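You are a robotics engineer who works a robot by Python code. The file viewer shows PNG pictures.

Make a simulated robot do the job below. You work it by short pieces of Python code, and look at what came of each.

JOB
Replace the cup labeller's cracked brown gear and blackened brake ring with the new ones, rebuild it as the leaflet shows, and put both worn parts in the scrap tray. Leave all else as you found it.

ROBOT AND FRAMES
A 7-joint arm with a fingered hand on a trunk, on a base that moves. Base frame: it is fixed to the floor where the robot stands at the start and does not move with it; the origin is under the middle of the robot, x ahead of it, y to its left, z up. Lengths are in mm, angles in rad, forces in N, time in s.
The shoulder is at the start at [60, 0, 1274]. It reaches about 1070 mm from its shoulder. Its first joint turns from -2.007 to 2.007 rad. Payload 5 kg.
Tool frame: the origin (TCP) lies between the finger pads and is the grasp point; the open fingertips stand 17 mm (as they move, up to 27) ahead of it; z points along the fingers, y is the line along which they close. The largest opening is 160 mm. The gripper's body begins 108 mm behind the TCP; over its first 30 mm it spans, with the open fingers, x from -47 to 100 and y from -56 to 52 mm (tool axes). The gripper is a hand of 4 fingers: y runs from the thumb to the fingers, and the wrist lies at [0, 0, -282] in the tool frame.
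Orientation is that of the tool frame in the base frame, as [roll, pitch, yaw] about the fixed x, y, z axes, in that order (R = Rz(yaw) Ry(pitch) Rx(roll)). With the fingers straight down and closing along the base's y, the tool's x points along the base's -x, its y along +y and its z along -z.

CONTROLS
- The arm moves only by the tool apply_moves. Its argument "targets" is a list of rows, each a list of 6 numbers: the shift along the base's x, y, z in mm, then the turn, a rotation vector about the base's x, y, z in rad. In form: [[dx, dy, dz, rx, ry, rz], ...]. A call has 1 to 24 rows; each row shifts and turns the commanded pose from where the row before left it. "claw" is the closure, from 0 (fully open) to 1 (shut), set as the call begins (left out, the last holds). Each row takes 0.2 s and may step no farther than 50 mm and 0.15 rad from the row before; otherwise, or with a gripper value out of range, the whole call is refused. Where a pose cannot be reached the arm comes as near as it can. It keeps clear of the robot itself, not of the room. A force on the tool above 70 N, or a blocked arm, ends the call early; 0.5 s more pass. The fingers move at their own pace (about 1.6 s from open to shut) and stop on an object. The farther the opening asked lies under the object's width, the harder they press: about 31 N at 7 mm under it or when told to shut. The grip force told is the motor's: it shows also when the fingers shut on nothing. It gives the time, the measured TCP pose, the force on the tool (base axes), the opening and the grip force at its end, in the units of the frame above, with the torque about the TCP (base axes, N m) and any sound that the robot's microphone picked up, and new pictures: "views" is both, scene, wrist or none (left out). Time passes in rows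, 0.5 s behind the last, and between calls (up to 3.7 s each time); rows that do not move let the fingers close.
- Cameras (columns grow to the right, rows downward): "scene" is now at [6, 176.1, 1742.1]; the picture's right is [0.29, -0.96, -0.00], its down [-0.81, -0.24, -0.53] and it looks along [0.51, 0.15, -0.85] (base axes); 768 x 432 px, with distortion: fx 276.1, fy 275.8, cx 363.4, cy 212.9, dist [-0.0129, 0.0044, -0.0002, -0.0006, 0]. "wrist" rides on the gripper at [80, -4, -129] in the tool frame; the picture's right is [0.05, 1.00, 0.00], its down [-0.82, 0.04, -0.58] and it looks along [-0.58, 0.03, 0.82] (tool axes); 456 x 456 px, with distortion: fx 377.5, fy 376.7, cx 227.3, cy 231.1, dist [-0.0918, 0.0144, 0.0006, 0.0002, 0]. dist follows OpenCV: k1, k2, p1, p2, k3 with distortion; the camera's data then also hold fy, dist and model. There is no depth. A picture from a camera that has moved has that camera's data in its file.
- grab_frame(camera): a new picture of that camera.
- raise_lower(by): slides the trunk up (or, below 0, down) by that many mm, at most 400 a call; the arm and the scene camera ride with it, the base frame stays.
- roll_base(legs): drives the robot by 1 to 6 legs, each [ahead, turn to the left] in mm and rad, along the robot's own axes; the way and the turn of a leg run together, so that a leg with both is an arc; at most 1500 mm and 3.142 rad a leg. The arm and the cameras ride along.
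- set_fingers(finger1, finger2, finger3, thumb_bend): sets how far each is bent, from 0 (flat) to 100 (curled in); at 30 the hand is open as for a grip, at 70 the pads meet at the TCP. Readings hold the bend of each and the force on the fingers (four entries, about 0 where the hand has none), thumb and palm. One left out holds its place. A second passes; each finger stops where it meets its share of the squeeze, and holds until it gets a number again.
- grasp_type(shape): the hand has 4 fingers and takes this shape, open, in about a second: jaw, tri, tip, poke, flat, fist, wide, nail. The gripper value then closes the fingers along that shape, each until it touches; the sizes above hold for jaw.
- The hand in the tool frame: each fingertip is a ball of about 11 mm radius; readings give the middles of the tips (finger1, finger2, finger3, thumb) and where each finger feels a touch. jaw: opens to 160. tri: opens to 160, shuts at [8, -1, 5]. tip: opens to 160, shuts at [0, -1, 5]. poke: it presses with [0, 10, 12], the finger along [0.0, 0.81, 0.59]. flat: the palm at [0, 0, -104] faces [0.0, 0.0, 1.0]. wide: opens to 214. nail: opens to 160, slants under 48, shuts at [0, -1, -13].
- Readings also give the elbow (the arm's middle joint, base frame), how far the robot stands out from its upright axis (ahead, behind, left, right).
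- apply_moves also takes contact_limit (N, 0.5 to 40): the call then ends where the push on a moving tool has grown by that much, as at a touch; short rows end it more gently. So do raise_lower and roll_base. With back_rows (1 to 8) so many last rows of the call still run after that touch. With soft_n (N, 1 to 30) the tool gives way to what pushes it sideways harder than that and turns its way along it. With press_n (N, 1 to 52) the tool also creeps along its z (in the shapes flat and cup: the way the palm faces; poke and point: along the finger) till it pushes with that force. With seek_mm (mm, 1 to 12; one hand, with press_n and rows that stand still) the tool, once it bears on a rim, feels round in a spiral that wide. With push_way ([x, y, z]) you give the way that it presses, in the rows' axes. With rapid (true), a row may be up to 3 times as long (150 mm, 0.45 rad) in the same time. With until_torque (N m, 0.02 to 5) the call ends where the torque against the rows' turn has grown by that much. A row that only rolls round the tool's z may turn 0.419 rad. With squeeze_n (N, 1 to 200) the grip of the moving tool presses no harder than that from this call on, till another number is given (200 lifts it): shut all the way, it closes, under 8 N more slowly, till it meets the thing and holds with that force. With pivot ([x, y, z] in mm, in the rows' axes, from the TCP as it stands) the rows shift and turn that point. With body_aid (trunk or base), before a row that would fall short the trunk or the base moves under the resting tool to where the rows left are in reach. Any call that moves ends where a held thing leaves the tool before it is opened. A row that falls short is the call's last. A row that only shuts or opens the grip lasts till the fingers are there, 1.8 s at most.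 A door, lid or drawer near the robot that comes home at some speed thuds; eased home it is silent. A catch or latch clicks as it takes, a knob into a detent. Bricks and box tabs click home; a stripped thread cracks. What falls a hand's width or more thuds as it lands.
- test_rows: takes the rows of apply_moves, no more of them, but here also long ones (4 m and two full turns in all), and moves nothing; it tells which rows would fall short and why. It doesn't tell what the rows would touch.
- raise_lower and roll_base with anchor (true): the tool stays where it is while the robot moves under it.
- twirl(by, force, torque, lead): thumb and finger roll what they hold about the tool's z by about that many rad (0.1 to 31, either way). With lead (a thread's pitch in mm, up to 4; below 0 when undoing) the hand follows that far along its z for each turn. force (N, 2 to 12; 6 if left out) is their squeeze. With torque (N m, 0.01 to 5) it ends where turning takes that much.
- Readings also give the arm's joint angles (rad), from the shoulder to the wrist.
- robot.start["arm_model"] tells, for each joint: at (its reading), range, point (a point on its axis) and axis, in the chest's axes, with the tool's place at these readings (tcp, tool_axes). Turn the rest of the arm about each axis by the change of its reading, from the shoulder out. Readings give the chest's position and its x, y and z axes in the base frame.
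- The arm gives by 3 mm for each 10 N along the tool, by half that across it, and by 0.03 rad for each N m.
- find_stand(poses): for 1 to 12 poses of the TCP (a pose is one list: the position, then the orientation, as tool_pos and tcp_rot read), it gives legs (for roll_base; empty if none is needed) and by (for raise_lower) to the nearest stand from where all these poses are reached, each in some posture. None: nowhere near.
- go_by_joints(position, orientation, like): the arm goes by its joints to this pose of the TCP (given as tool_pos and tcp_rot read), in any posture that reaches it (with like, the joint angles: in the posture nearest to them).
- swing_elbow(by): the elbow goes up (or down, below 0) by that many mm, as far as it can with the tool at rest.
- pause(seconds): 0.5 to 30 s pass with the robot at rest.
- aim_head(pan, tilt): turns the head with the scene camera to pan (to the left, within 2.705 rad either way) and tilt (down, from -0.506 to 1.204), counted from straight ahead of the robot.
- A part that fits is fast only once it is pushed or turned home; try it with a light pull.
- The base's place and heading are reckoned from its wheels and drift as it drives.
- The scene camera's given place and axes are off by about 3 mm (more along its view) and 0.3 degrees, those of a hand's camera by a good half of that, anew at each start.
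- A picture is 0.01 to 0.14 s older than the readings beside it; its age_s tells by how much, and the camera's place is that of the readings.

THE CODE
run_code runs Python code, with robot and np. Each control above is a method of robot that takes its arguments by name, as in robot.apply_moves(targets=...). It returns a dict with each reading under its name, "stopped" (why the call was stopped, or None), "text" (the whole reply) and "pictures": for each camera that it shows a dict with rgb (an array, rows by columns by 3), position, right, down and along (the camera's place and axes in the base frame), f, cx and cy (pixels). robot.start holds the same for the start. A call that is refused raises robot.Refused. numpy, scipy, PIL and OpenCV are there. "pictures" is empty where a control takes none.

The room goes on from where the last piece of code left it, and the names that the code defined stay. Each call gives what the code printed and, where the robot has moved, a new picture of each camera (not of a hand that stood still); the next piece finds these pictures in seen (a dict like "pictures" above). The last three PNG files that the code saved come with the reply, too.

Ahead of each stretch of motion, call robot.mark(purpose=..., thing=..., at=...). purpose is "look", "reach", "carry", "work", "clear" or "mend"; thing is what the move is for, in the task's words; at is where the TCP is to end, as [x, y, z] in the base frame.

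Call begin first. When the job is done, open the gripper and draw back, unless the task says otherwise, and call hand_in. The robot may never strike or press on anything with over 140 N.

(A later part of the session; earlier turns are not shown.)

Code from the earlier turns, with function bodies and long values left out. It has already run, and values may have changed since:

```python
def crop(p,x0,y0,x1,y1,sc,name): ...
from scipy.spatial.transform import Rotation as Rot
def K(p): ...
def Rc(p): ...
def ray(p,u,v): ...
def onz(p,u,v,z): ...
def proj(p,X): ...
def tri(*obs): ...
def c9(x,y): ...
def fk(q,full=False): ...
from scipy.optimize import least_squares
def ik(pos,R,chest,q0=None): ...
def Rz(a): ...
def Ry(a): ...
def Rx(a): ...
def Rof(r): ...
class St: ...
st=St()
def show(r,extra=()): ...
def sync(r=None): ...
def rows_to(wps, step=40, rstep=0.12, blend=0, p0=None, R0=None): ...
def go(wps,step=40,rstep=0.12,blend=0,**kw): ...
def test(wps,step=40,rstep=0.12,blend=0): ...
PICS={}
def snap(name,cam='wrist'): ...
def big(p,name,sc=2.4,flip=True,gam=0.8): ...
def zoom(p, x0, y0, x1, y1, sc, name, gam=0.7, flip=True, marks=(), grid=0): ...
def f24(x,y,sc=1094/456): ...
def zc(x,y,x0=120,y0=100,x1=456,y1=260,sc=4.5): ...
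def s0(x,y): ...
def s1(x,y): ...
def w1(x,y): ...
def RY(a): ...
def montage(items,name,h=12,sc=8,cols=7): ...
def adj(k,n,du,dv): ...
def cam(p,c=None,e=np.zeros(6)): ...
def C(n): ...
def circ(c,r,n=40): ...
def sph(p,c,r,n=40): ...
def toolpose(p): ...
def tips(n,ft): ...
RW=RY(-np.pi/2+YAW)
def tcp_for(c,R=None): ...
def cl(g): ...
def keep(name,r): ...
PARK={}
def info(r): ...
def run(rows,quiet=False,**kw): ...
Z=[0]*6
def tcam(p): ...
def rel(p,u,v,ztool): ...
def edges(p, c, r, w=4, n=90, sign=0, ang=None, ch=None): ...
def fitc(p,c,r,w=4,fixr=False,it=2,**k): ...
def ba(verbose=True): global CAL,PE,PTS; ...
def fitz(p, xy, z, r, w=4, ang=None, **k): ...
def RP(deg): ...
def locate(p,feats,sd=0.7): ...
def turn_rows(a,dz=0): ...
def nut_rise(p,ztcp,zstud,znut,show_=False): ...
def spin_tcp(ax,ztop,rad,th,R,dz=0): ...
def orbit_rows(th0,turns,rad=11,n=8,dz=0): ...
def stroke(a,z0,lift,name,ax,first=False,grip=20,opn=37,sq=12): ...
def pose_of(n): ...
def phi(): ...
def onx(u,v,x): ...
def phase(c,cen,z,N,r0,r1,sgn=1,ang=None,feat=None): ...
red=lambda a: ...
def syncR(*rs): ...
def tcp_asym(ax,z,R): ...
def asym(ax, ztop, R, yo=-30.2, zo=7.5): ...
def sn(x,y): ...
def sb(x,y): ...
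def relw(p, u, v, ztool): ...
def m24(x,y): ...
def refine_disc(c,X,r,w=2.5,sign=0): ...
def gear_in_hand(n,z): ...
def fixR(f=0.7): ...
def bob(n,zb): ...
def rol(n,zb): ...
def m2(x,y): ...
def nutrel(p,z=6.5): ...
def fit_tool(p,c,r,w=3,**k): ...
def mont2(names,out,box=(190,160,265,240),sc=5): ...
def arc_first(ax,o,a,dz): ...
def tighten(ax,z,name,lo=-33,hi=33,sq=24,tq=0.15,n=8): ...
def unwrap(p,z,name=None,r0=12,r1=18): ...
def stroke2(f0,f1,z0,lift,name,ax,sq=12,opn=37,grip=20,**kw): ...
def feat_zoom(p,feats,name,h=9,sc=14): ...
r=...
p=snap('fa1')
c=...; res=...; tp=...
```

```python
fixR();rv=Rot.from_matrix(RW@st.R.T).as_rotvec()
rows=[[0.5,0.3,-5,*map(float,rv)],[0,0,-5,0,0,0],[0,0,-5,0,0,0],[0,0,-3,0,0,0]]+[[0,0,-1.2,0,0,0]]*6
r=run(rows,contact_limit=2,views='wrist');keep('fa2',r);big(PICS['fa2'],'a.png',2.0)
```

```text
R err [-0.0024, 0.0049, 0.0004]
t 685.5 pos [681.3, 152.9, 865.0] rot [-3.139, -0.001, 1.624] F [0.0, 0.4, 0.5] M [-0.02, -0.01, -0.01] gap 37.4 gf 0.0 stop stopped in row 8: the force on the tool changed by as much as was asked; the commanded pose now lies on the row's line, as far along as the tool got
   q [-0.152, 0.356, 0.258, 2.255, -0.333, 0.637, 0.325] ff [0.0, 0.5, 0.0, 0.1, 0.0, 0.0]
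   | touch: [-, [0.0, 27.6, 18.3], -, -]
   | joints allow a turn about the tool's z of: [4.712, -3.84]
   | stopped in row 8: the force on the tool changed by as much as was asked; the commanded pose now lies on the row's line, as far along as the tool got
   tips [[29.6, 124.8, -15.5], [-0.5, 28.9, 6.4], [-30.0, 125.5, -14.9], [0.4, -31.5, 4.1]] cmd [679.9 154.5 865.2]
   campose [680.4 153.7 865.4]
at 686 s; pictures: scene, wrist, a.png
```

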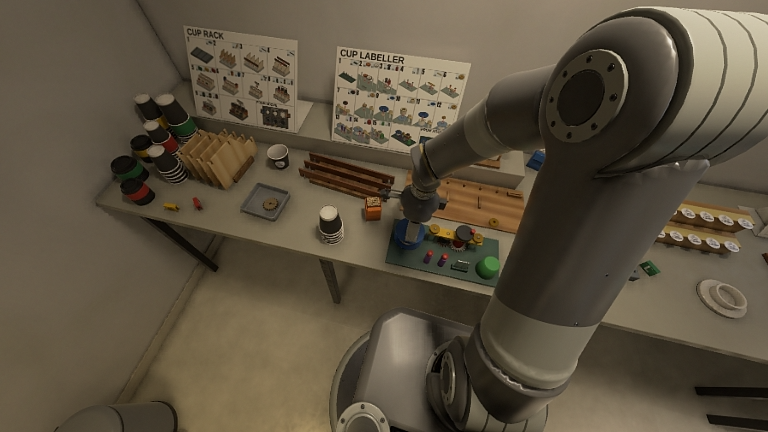

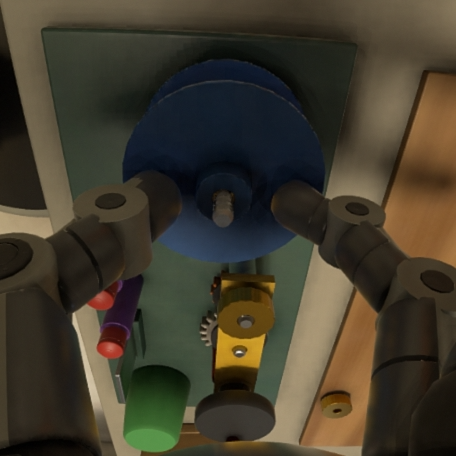

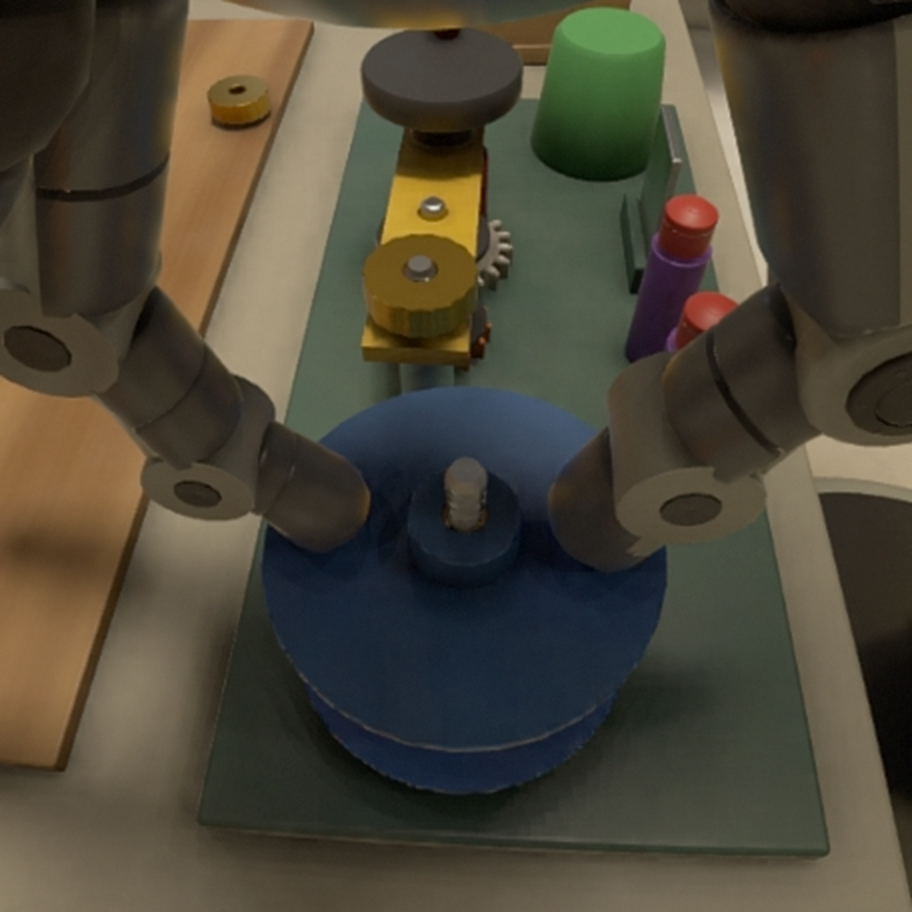

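```python
p=PICS['fa2']
c,tp,res=locate(p,{'studS':m2(466,472),'studL':m2(420,264),'studM':m2(432,205),'pBL':m2(200,819),'pFL':m2(830,850),'bFR':m2(313,21)});print(tp,res)
for z in (4,6.5): print(fit_tool(p,(1,-1,z),12),fit_tool(p,(1,-1,z+12),45,w=5,ang=np.r_[-60:60:3,140:220:3]))
```

```text
[680.33 153.28 865.33] [ 0.2  0.5  0.   0.1 -0.3 -0.1 -0.5 -1.   0.4  0.   0.4  0.1]
(array([ 2.68, -1.05,  4.  ]), np.float64(11.66), 0.14, 72) (array([ 2.65, -1.21, 16.  ]), np.float64(44.18), 0.09, 66)
(array([ 1.3 , -1.03,  6.5 ]), np.float64(11.87), 0.13, 78) (array([ 1.33, -1.17, 18.5 ]), np.float64(44.93), 0.08, 66)
at 686 s; pictures: none, as the robot has not moved
```

```python
r=run([[-0.6,1.2,-0.7,0,0,0]],claw=cl(14),squeeze_n=10,quiet=True)
r=run([Z],views='wrist');keep('fa3',r)
robot.mark(purpose='carry',thing='top blue flange',at=[833,0,810])
r=run([[0,0,2,0,0,0],[0,0,4,0,0,0],[0,0,6,0,0,0]],views='wrist');keep('fa4',r);big(PICS['fa4'],'a.png',2.0)
for k in('fa3','fa4'): print(fit_tool(PICS[k],(0,-0.5,18),45,w=5,ang=np.r_[-60:60:3,140:220:3]))
```

```text
t 687.0 pos [680.2, 155.8, 865.7] rot [-3.137, -0.001, 1.624] F [-1.1, 1.0, 1.3] M [0.01, 0.0, 0.04] gap 24.0 gf 10.0 stop None
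   q [-0.157, 0.358, 0.26, 2.255, -0.333, 0.637, 0.33] ff [0.1, 7.0, 0.0, 0.0, 6.9, 0.0]
   | mean force: [-0.33, 0.52, 1.64]
   | touch: [-, [-2.3, 10.6, 5.6], -, [-1.5, -13.0, 6.3]]
   | joints allow a turn about the tool's z of: [4.712, -3.84]
   tips [[30.3, 109.9, -3.7], [0.0, 18.6, 5.2], [-31.0, 110.1, -3.8], [0.0, -24.2, 2.8]] cmd [679.3 155.7 864.5]
   campose [680.  156.  864.9]
t 688.0 pos [680.2, 155.7, 877.0] rot [-3.139, -0.001, 1.624] F [0.6, -0.7, -0.8] M [-0.03, 0.02, -0.02] gap 22.3 gf 9.8 stop None
   q [-0.15, 0.33, 0.267, 2.251, -0.328, 0.67, 0.309] ff [0.1, 6.6, 0.1, 0.1, 6.3, 0.0]
   | touch: [-, [-2.7, 10.5, 7.3], -, [-0.4, -13.0, 7.7]]
   | joints allow a turn about the tool's z of: [4.712, -3.84]
   tips [[29.3, 94.9, 4.2], [0.0, 18.6, 5.2], [-30.2, 96.9, 3.6], [0.3, -22.4, 3.9]] cmd [679.3 155.7 876.5]
   campose [679.4 156.6 876.9]
(array([-1.23, -0.87, 18.  ]), np.float64(44.88), 0.09, 64)
(array([-0.82, -0.55, 18.  ]), np.float64(44.62), 0.17, 65)
at 688 s; pictures: scene, wrist, a.png
```

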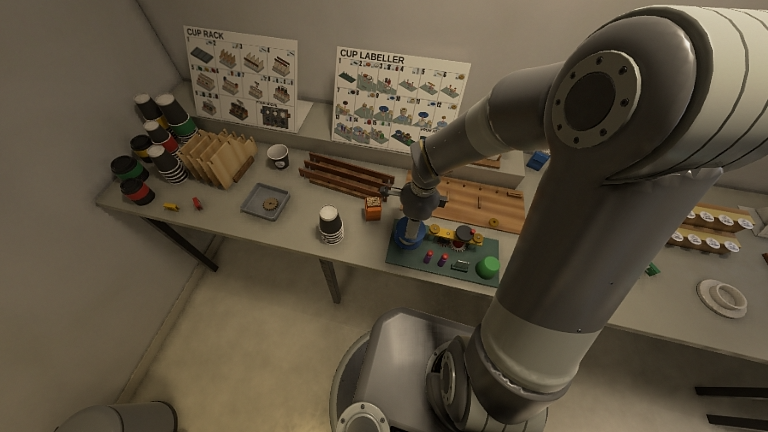

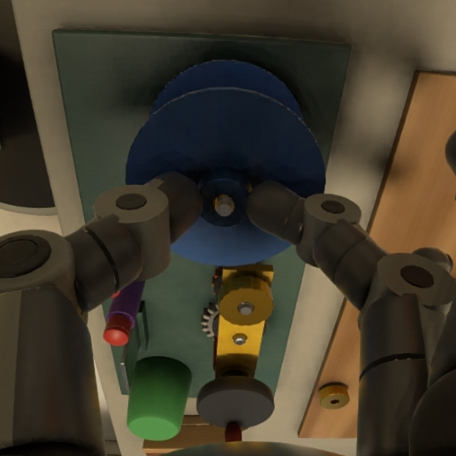

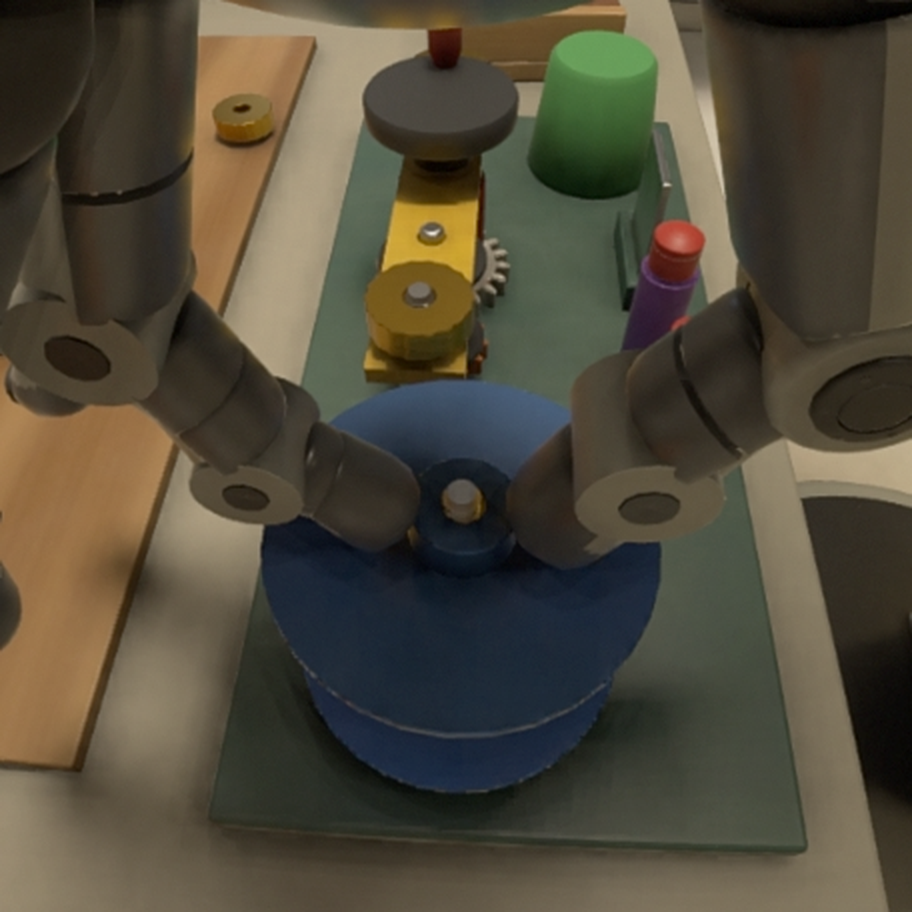

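```python
p=snap('fa5');print(fit_tool(p,(0,-0.5,18),45,w=5,ang=np.r_[-60:60:3,140:220:3]))
mont2(['fa3','fa4','fa5'],'a.png',box=(170,150,285,250),sc=4)
r=robot.grab_frame(camera='wrist');print(r['text'])
```

```text
(array([-0.96, -0.54, 18.  ]), np.float64(44.71), 0.16, 64)
taken
at 688 s; pictures: a.png
```

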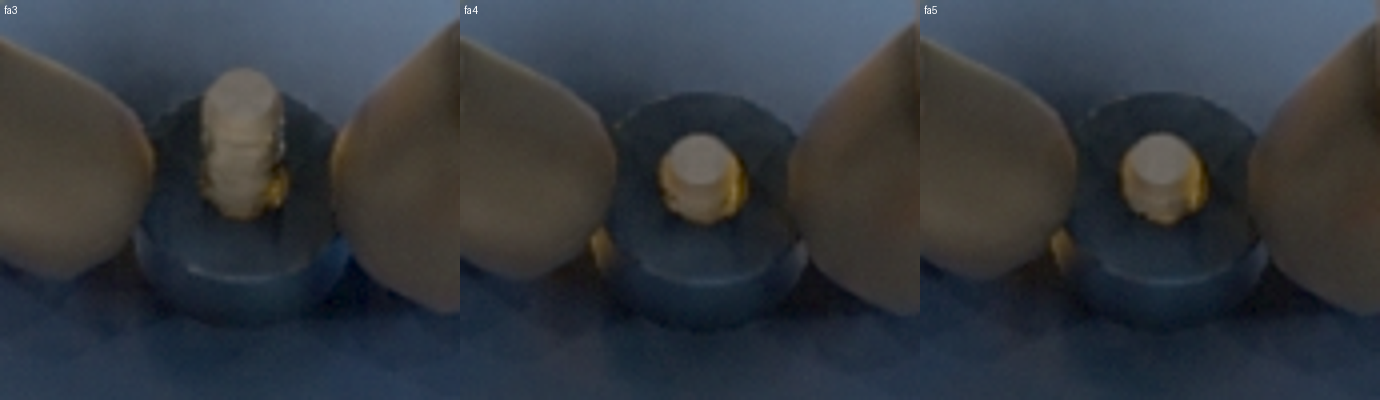

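```python
r=robot.pause(seconds=3);st.r=r;show(r)
p=snap('fa6');print(fit_tool(p,(0,-0.5,18),45,w=5,ang=np.r_[-60:60:3,140:220:3]),r['fingertips'])
mont2(['fa4','fa5','fa6'],'a.png',box=(170,150,285,250),sc=4)
```

```text
t 691.2 pos [680.3, 155.7, 876.7] rot [-3.137, -0.001, 1.624] F [0.0, 0.4, -0.1] M [0.04, 0.05, -0.05] gap 22.3 gf 10.3 stop None
   q [-0.15, 0.332, 0.267, 2.251, -0.328, 0.67, 0.309] ff [0.0, 6.6, 0.0, 0.1, 6.3, 0.1]
   | mean force: [0.06, 0.11, -0.17]
   | touch: [-, [-1.9, 10.3, 7.0], -, [-0.7, -12.1, 7.8]]
(array([-0.93, -0.52, 18.  ]), np.float64(44.68), 0.21, 65) [[29.3, 94.9, 4.2], [0.0, 18.6, 5.2], [-30.2, 96.9, 3.6], [0.3, -22.4, 3.9]]
at 691 s; pictures: scene, wrist, a.png
```

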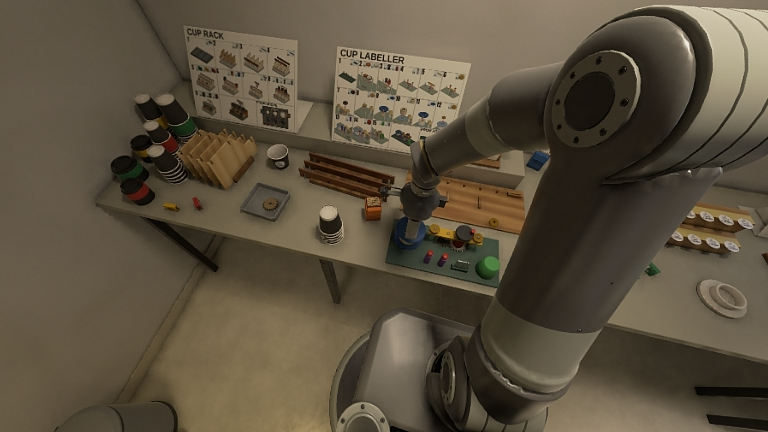

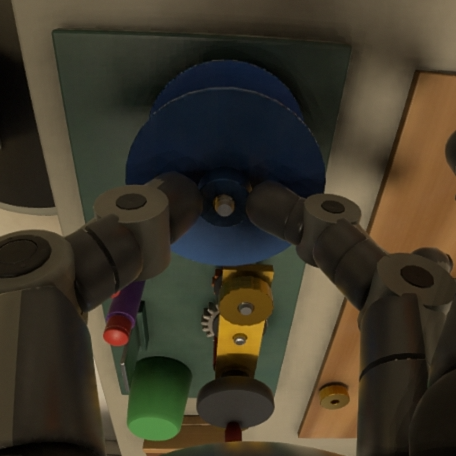

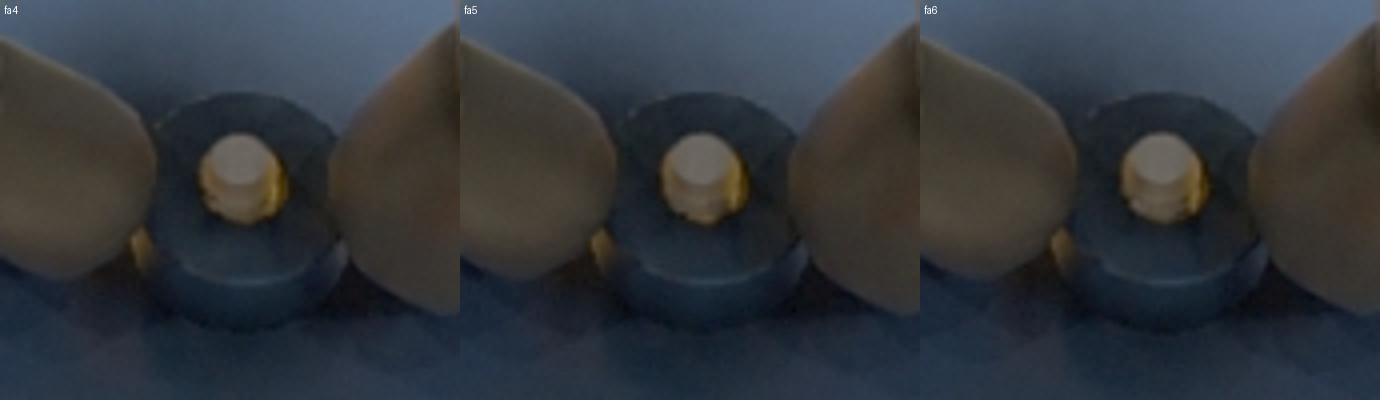

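```python
r=run([[0,-0.3,3,0,0,0],[0,0,5,0,0,0],[0,0,6,0,0,0],[0,0,6,0,0,0],[0,0,5,0,0,0],[0,0,2,0,0,0]],views='wrist');keep('fa7',r)
print(fit_tool(PICS['fa7'],(0,-0.5,18),45,w=5,ang=np.r_[-60:60:3,140:220:3]));mont2(['fa6','fa7'],'a.png',box=(170,150,285,250),sc=4)
```

```text
t 692.6 pos [680.7, 155.7, 904.1] rot [-3.139, -0.001, 1.624] F [0.2, 0.2, -0.7] M [0.01, 0.0, 0.01] gap 20.4 gf 9.9 stop None
   q [-0.133, 0.269, 0.283, 2.241, -0.316, 0.75, 0.255] ff [0.1, 6.5, 0.1, 0.0, 6.5, 0.1]
   | touch: [-, [-1.9, 11.1, 9.1], -, [-2.2, -13.4, 8.0]]
   | joints allow a turn about the tool's z of: [4.887, -3.84]
   tips [[29.3, 94.9, 4.2], [0.0, 18.7, 6.6], [-30.3, 94.0, 3.7], [-0.3, -22.6, 2.6]] cmd [679.3 155.4 903.5]
   campose [679.4 155.4 904. ]
(array([-0.55, -1.25, 18.  ]), np.float64(44.23), 0.21, 53)
at 693 s; pictures: scene, wrist, a.png
```

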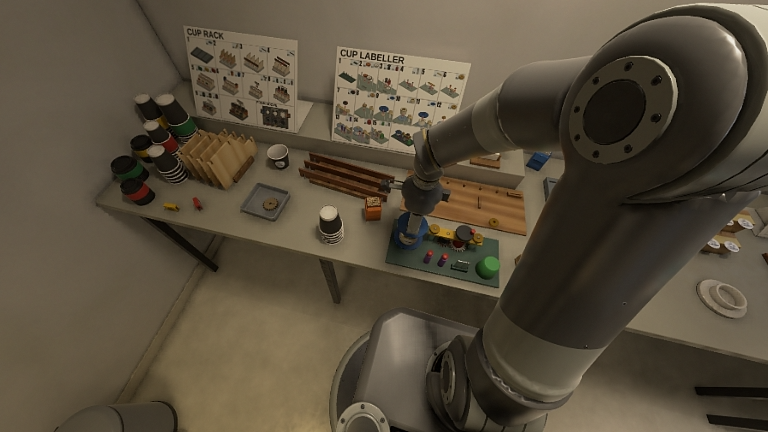

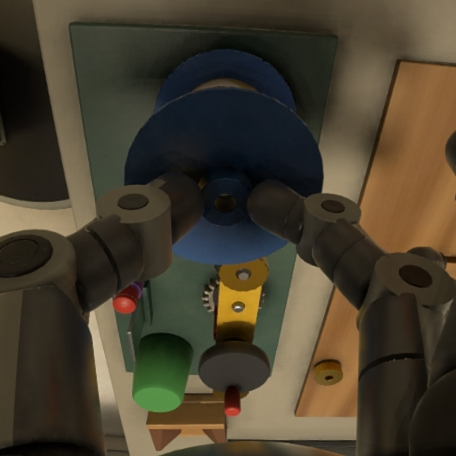

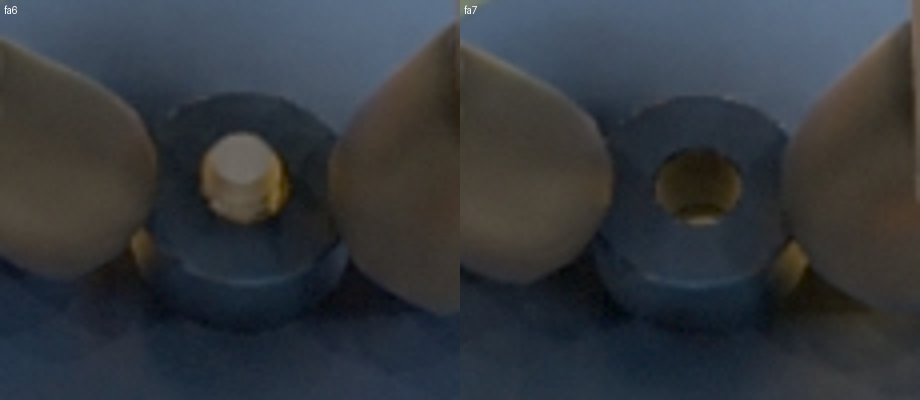

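```python
r=robot.pause(seconds=2);st.r=r;show(r)
p=snap('fa8');print(fit_tool(p,(0,-0.5,18),45,w=5,ang=np.r_[-60:60:3,140:220:3]),r['fingertips'])
for k in ('fa3','fa4','fa6','fa7','fa8'):
    P=PICS[k];tc=tcam(P)
    E=edges(tc,np.array([-0.7,-0.7,19.]),45,5,ang=np.r_[-66:66:2,135:225:2])
    def f(x):
        n=np.array([x[3],x[4],1.]);n/=np.linalg.norm(n);out=[]
        for u,v in E:
            o,d=ray(tc,u,v);X=o+d*((x[:3]-o)@n)/(d@n);out.append(np.linalg.norm(X-x[:3])-45)
        return np.array(out)
    s=least_squares(f,[-0.7,-0.7,19,0,0],loss='cauchy',f_scale=0.2);print(k,s.x.round(3),np.median(abs(s.fun)).round(2))
mont2(['fa6','fa7','fa8'],'a.png',box=(170,150,285,250),sc=4)
```

```text
t 694.6 pos [680.6, 155.8, 904.5] rot [-3.137, -0.001, 1.624] F [-0.7, 0.4, -0.6] M [-0.04, 0.0, 0.01] gap 20.4 gf 10.1 stop None
   q [-0.133, 0.269, 0.283, 2.239, -0.316, 0.754, 0.253] ff [0.0, 6.8, 0.0, 0.1, 6.7, 0.0]
   | mean force: [-0.14, 0.0, -0.1]
   | touch: [-, [-2.3, 10.9, 8.9], -, [-2.3, -13.0, 8.8]]
(array([-0.53, -1.33, 18.  ]), np.float64(44.25), 0.17, 57) [[29.3, 94.9, 4.2], [0.0, 18.7, 6.6], [-30.3, 94.0, 3.7], [-0.3, -22.6, 2.6]]
fa3 [-2.14 -0.64 20.47 -0.03 -0.  ] 0.08
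fa4 [-2.45 -0.53 21.97 -0.04  0.04] 0.12
fa6 [-2.38 -0.49 21.74 -0.03  0.03] 0.12
fa7 [-2.66 -0.53 23.05 -0.04 -0.04] 0.14
fa8 [-2.67 -0.52 23.03 -0.04 -0.04] 0.13
at 695 s; pictures: scene, wrist, a.png
```

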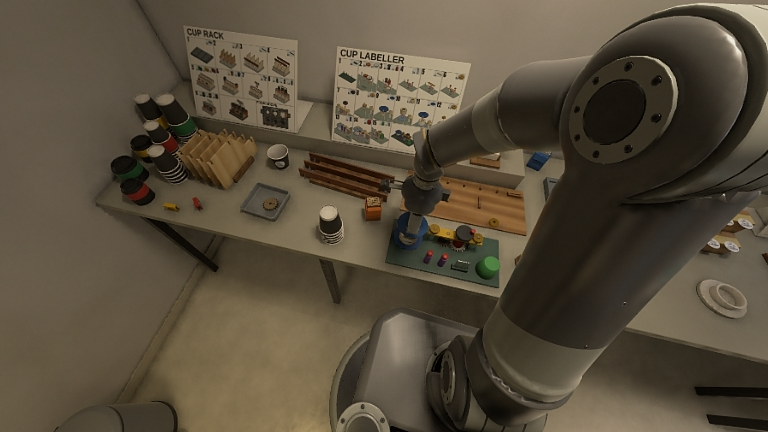

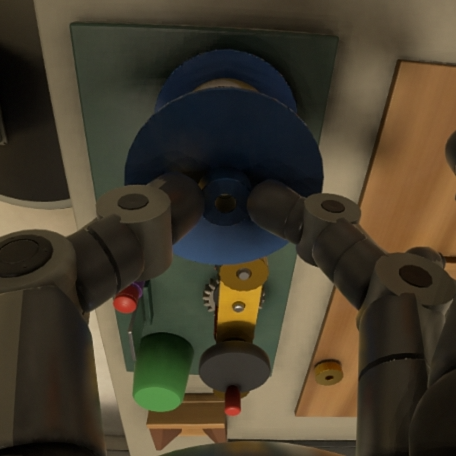

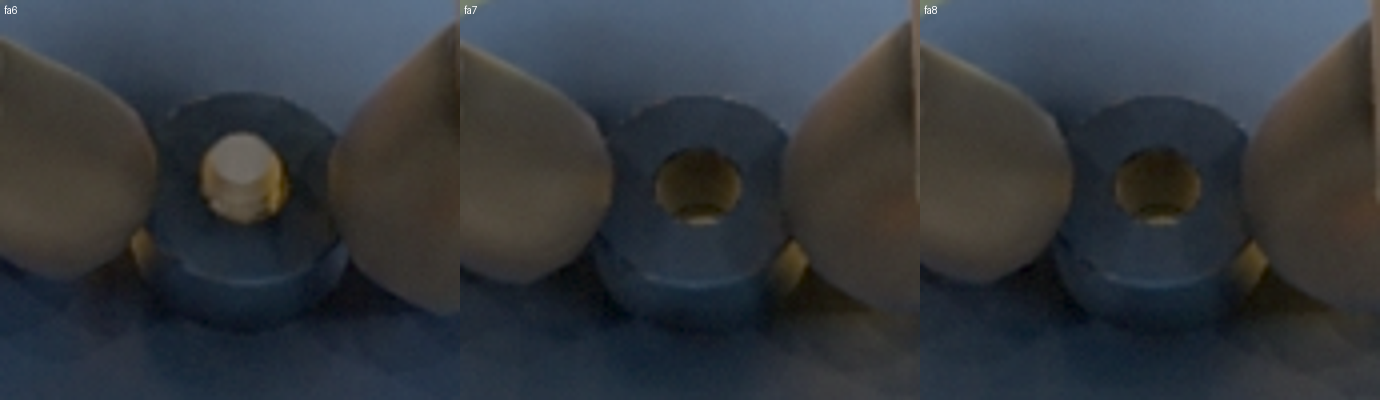

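```python
robot.mark(purpose='carry',thing='top blue flange',at=[826,160,812])
r=go([((742,157,903),RW),((776,158,866),RW),((826,160,834),RW),((826,160,820),RW)],step=11,blend=14,views='wrist');keep('fa9',r)
if not r['stopped'] and r['finger_gap']>15:
    r=run([[0,0,-1.5,0,0,0]]*9,contact_limit=1.8,views='wrist');keep('fa10',r);big(PICS['fa10'],'a.png',2.0)
```

```text
t 698.6 pos [827.7, 159.9, 820.8] rot [3.139, 0.0, 1.624] F [0.2, -0.2, -0.3] M [0.02, 0.0, -0.01] gap 20.1 gf 9.6 stop None
   q [-0.14, 0.686, 0.197, 1.815, -0.401, 0.764, 0.202] ff [0.0, 6.9, 0.0, 0.0, 6.8, 0.1]
   | touch: [-, [-2.5, 11.4, 9.0], -, [-3.1, -12.5, 7.8]]
   | joints allow a turn about the tool's z of: [4.363, -3.665]
   tips [[29.3, 94.9, 4.2], [0.4, 18.3, 6.7], [-30.3, 94.0, 3.7], [-0.3, -22.6, 2.6]] cmd [826. 160. 820.]
   campose [826.2 159.5 820.5]
t 700.8 pos [829.4, 160.8, 811.8] rot [3.139, 0.0, 1.624] F [0.5, -0.1, 1.2] M [0.0, -0.04, 0.0] gap 19.4 gf 5.0 stop stopped in row 9: the force on the tool changed by as much as was asked; the commanded pose now lies on the row's line, as far along as the tool got
   q [-0.145, 0.702, 0.194, 1.812, -0.4, 0.747, 0.211] ff [0.0, 6.0, 0.1, 0.0, 6.0, 0.1]
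   | touch: [-, [-1.8, 11.0, 9.4], -, [-2.0, -12.8, 9.1]]
   | joints allow a turn about the tool's z of: [4.363, -3.665]
   | stopped in row 9: the force on the tool changed by as much as was asked; the commanded pose now lies on the row's line, as far along as the tool got
   tips [[29.3, 94.9, 4.2], [0.4, 18.3, 6.7], [-29.7, 95.0, 4.2], [-0.2, -21.8, 4.4]] cmd [826.  160.  811.9]
   campose [827.5 160.3 811.9]
at 701 s; pictures: scene, wrist, a.png
```

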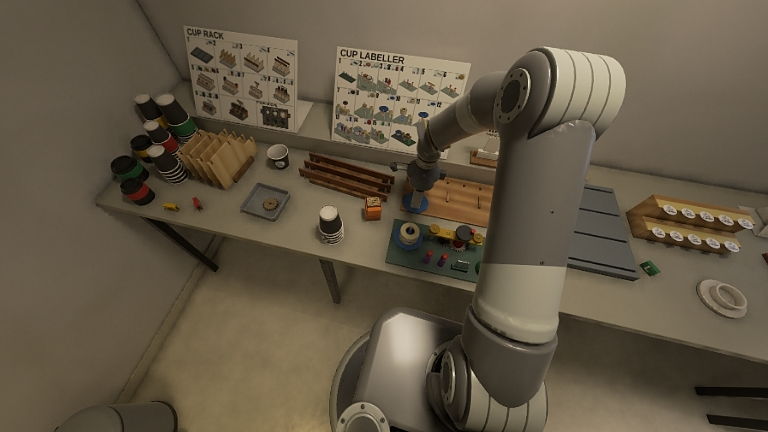

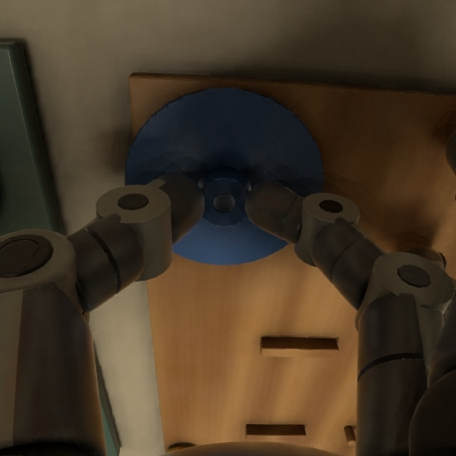

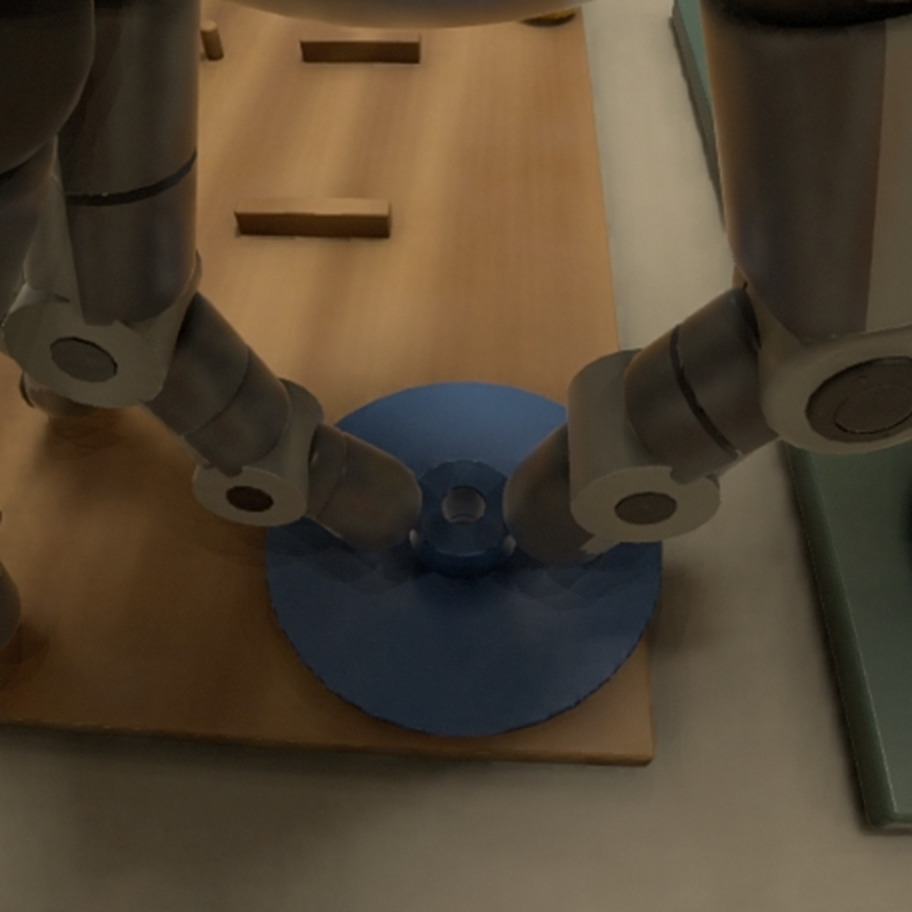

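```python
PARK['flangeA']=np.array([827.3,158.2,788.0])
st.p=np.array([827.4,160.2,811.9])
robot.mark(purpose='clear',thing='top blue flange',at=[827,160,830])
r=run([Z,[0,0,3,0,0,0],[0,0,12,0,0,0]],claw=cl(37),quiet=True)
robot.mark(purpose='reach',thing='label roll',at=[679.6,154.2,838])
r=go([((810,160,890),RW),((679.8,154.2,905),RW),((679.8,154.2,868),RW)],step=30,blend=35,claw=cl(76),views='wrist');keep('rl0',r)
p=snap('rl1');big(p,'a.png',2.0);syncR(r)
```

```text
t 705.0 pos [679.9, 155.4, 867.5] rot [3.139, 0.0, 1.624] F [-0.3, 0.3, -1.0] M [0.0, -0.01, 0.01] gap 76.2 gf 0.0 stop None
   q [-0.173, 0.347, 0.239, 2.262, -0.316, 0.63, 0.316] ff [0.0, 0.1, 0.0, 0.0, 0.0, 0.1]
   | joints allow a turn about the tool's z of: [4.712, -3.84]
   tips [[29.1, 123.2, -13.1], [-0.5, 47.9, 7.0], [-29.8, 124.9, -14.4], [0.4, -51.0, 3.6]] cmd [679.8 154.2 868. ]
   campose [679.2 155.8 866.9]
R err [0.0001, -0.0021, 0.0018]
at 705 s; pictures: scene, wrist, a.png
```

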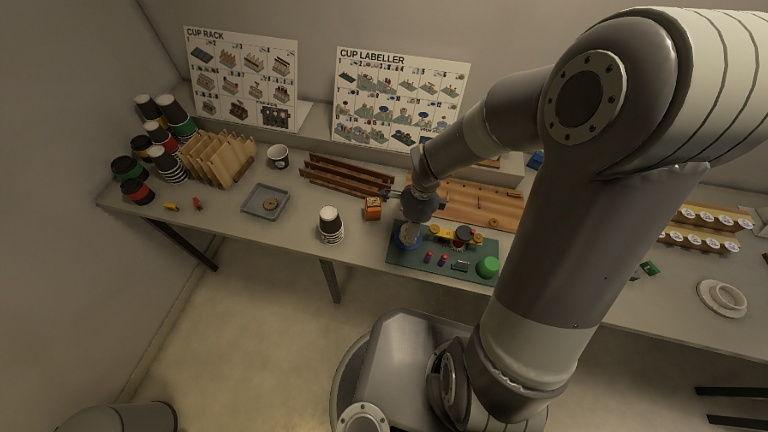

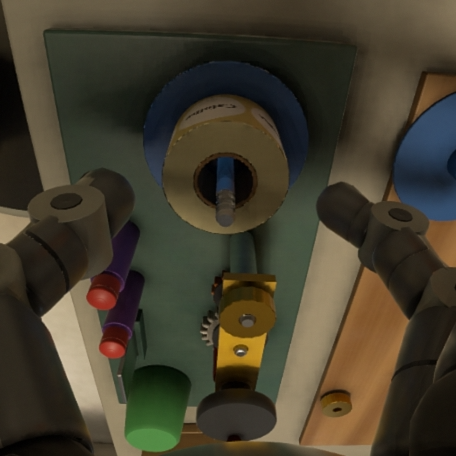

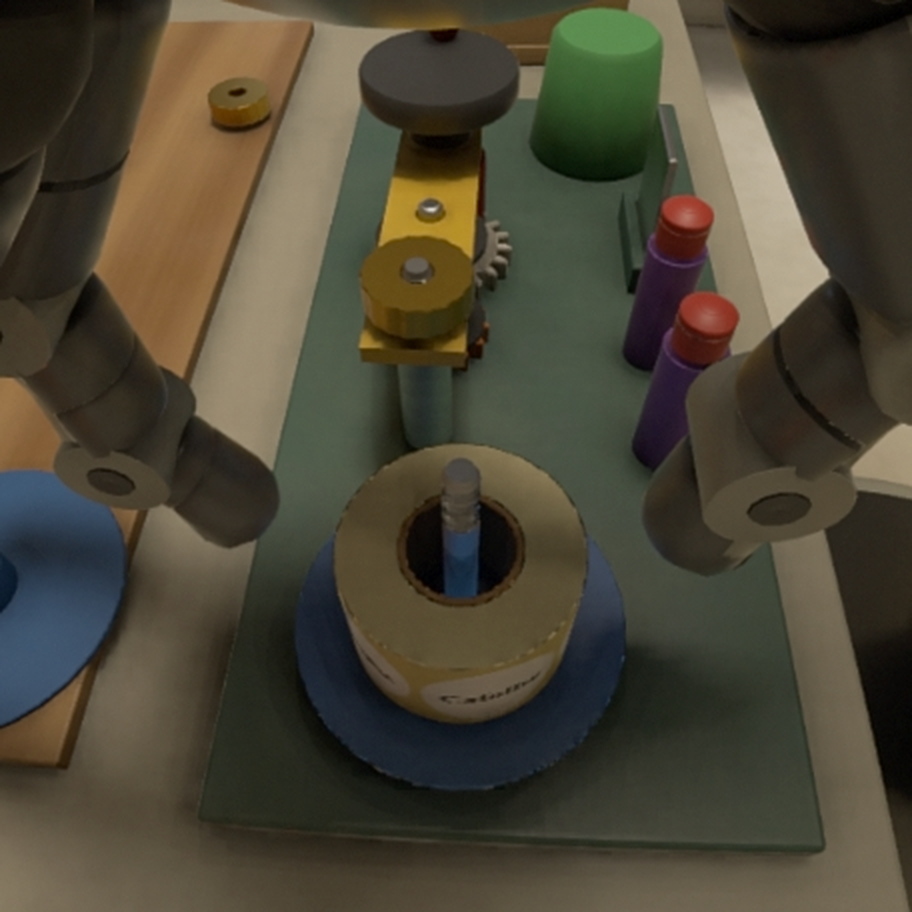

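```python
c,tp,res=locate(p,{'studS':m2(461,472.5),'studL':m2(417,266),'studM':m2(430.5,207),'pBL':m2(201,816),'pFL':m2(825,846),'bFR':m2(313,23)});print(tp,res)
for z in (841,844): print('roll',fitc(c,(679.2,154.2,z),29,5),fitc(c,(679.2,154.2,z),13.3,2.5,ang=np.r_[-50:50:3,130:230:3]))
for z in (802,805): print('flange',fitc(c,(679.2,154.2,z),45,4,ang=np.r_[-10:190:3]))
```

```text
[679.38 154.28 866.96] [ 0.1  0.5 -0.1  0.  -0.  -0.1 -0.5 -0.6  0.5 -0.1  0.1  0.3]
roll (array([679.45, 153.43, 841.  ]), np.float64(29.8), 0.2, 73) (array([679.5, 154.4, 841. ]), np.float64(13.85), 0.28, 57)
roll (array([679.3 , 154.62, 844.  ]), np.float64(28.97), 0.15, 76) (array([679.09, 154.06, 844.  ]), np.float64(12.56), 0.1, 68)
flange (array([679.22, 153.67, 802.  ]), np.float64(45.12), 0.11, 67)
flange (array([679.08, 154.86, 805.  ]), np.float64(44.47), 0.11, 67)
at 705 s; pictures: none, as the robot has not moved
```

```python
r=run([[0.5,0,-10,0,0,0],[0,0,-12,0,0,0],[0,0,-7,0,0,0]],quiet=True)
r=run([Z],claw=cl(48),squeeze_n=12,views='wrist');keep('rl2',r)
robot.mark(purpose='carry',thing='label roll',at=[840,0,823])
r=run([[0,0,3,0,0,0],[0,0,6,0,0,0],[0,0,9,0,0,0]]+[[0,0,14,0,0,0]]*4+[[0,0,8,0,0,0]],views='wrist');keep('rl3',r);big(PICS['rl2'],'a.png',2.0);big(PICS['rl3'],'b.png',2.0)
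```

```text
t 707.3 pos [679.5, 152.8, 837.1] rot [3.139, 0.0, 1.624] F [-0.3, -0.1, -0.2] M [0.04, -0.01, 0.04] gap 52.6 gf 11.4 stop None
   q [-0.195, 0.417, 0.213, 2.265, -0.328, 0.543, 0.367] ff [0.0, 11.3, 0.0, 0.0, 11.4, 0.0]
   | mean force: [-0.26, -0.12, 0.45]
   | touch: [-, [0.7, 28.1, 6.9], -, [1.6, -29.0, 4.6]]
   | joints allow a turn about the tool's z of: [4.538, -4.014]
   tips [[30.2, 107.7, 0.2], [0.0, 35.9, 6.3], [-30.0, 108.0, -1.0], [-0.4, -40.0, 4.4]] cmd [680.3 154.2 839. ]
   campose [680.2 153.3 836.6]
t 709.3 pos [680.6, 153.4, 920.2] rot [3.137, 0.0, 1.624] F [0.5, 0.0, -1.5] M [0.02, -0.01, -0.01] gap 52.6 gf 12.1 stop None
   q [-0.147, 0.229, 0.262, 2.238, -0.298, 0.789, 0.216] ff [0.0, 11.5, 0.0, 0.0, 11.5, 0.0]
   | touch: [-, [1.0, 28.1, 5.9], -, [0.7, -30.2, 3.4]]
   | joints allow a turn about the tool's z of: [2.967, -3.84]
   tips [[30.2, 103.4, 2.6], [0.0, 35.9, 6.3], [-30.2, 105.4, 0.1], [-0.4, -40.0, 4.4]] cmd [680.3 154.2 921. ]
   campose [680.6 154.8 919.6]
at 709 s; pictures: scene, wrist, a.png, b.png
```

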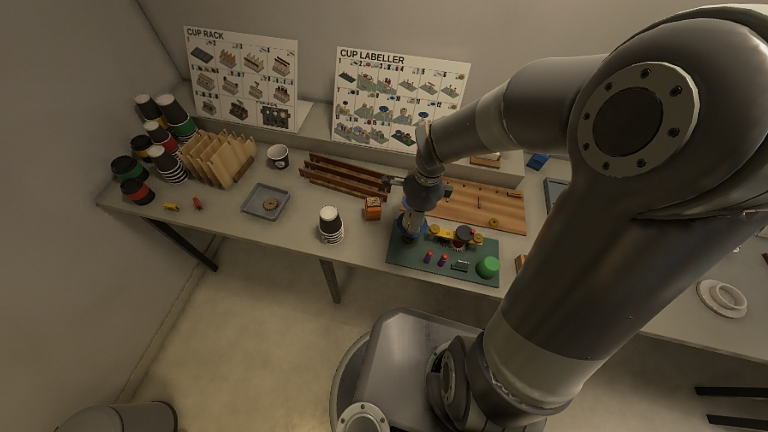

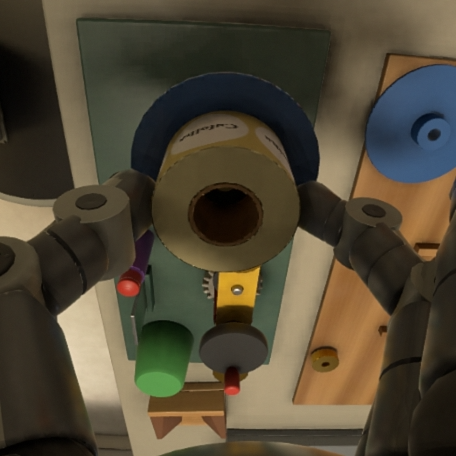

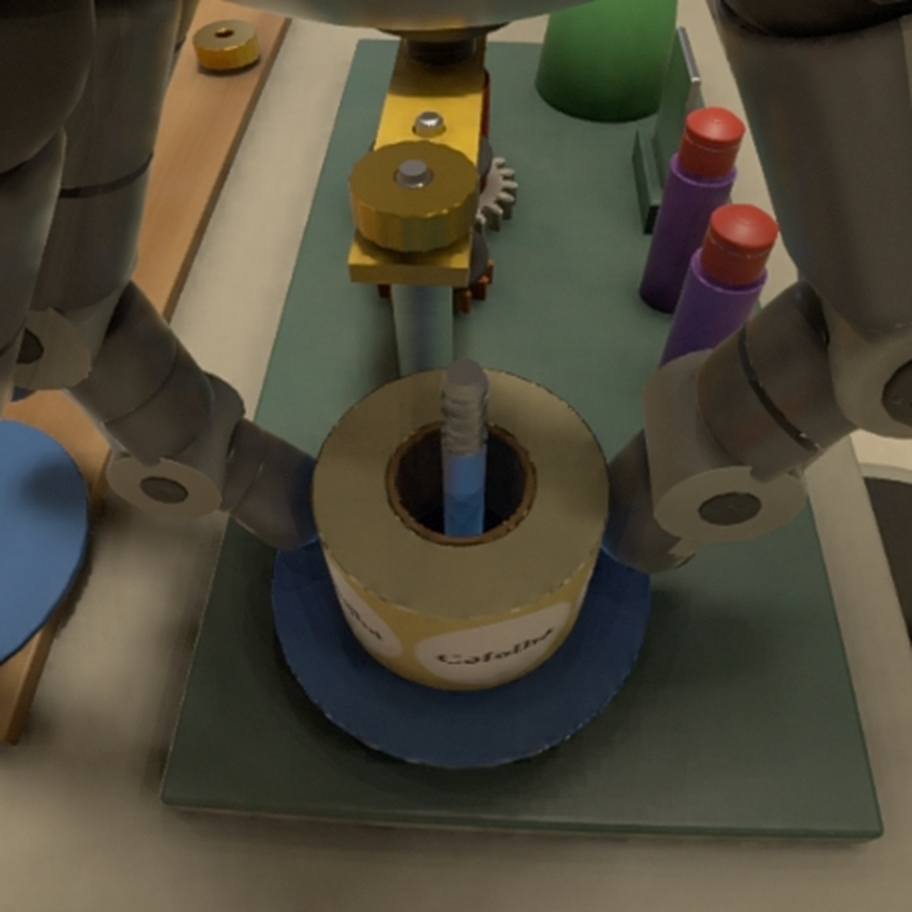

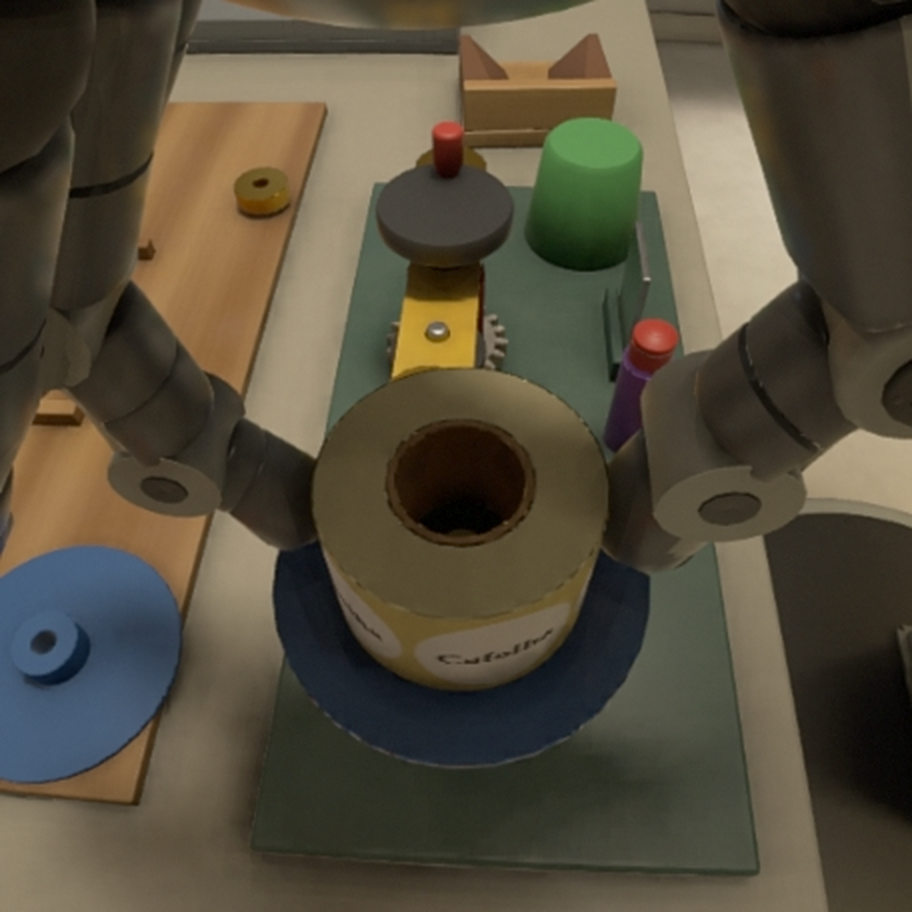

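```python
robot.mark(purpose='carry',thing='label roll with lower blue flange',at=[835,-2,825])
R40=RP(40)
r=go([((745,140,921),RP(6)),((815,50,880),RP(30)),((835,-2,858),R40),((835,-2,833),R40)],step=18,rstep=0.08,blend=25,views='wrist');keep('rl4',r)
if not r['stopped']:
    r=run([[0,0,-2,0,0,0]]*2+[[0,0,-1.5,0,0,0]]*6,contact_limit=2.5,views='wrist');keep('rl5',r);big(PICS['rl5'],'a.png',2.0);syncR(r)
```

```text
t 712.9 pos [833.3, -2.6, 832.3] rot [3.138, 0.003, 2.318] F [-1.6, -0.3, -0.7] M [0.0, 0.0, -0.01] gap 52.6 gf 11.7 stop None
   q [0.225, 0.642, 0.271, 1.873, -0.463, 0.764, -0.74] ff [0.1, 11.3, 0.0, 0.0, 11.3, 0.0]
   | touch: [-, [0.7, 28.0, 6.7], -, [0.9, -29.7, 4.6]]
   | joints allow a turn about the tool's z of: [5.411, -2.618]
   tips [[30.2, 103.4, 2.6], [0.0, 35.9, 6.3], [-30.2, 105.4, 0.1], [-0.4, -40.0, 4.4]] cmd [835.  -2. 833.]
   campose [833.5  -1.8 831.2]
t 714.8 pos [834.1, -2.4, 824.2] rot [3.138, 0.004, 2.318] F [0.1, -0.5, 1.2] M [0.04, -0.01, -0.03] gap 52.8 gf 12.0 stop stopped in row 7: the force on the tool changed by as much as was asked; the commanded pose now lies on the row's line, as far along as the tool got
   q [0.22, 0.658, 0.265, 1.871, -0.464, 0.747, -0.73] ff [0.0, 11.7, 0.0, 0.0, 11.8, 0.0]
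   | touch: [-, [1.0, 28.3, 6.0], -, [1.1, -30.8, 4.1]]
   | joints allow a turn about the tool's z of: [5.411, -2.618]
   | stopped in row 7: the force on the tool changed by as much as was asked; the commanded pose now lies on the row's line, as far along as the tool got
   tips [[30.2, 103.4, 2.6], [0.0, 35.9, 6.3], [-30.2, 105.4, 0.1], [-0.4, -40.0, 4.4]] cmd [835.   -2.  824.2]
   campose [835.5  -2.2 824.1]
R err [-0.0009, -0.0047, -0.003]
at 715 s; pictures: scene, wrist, a.png
```

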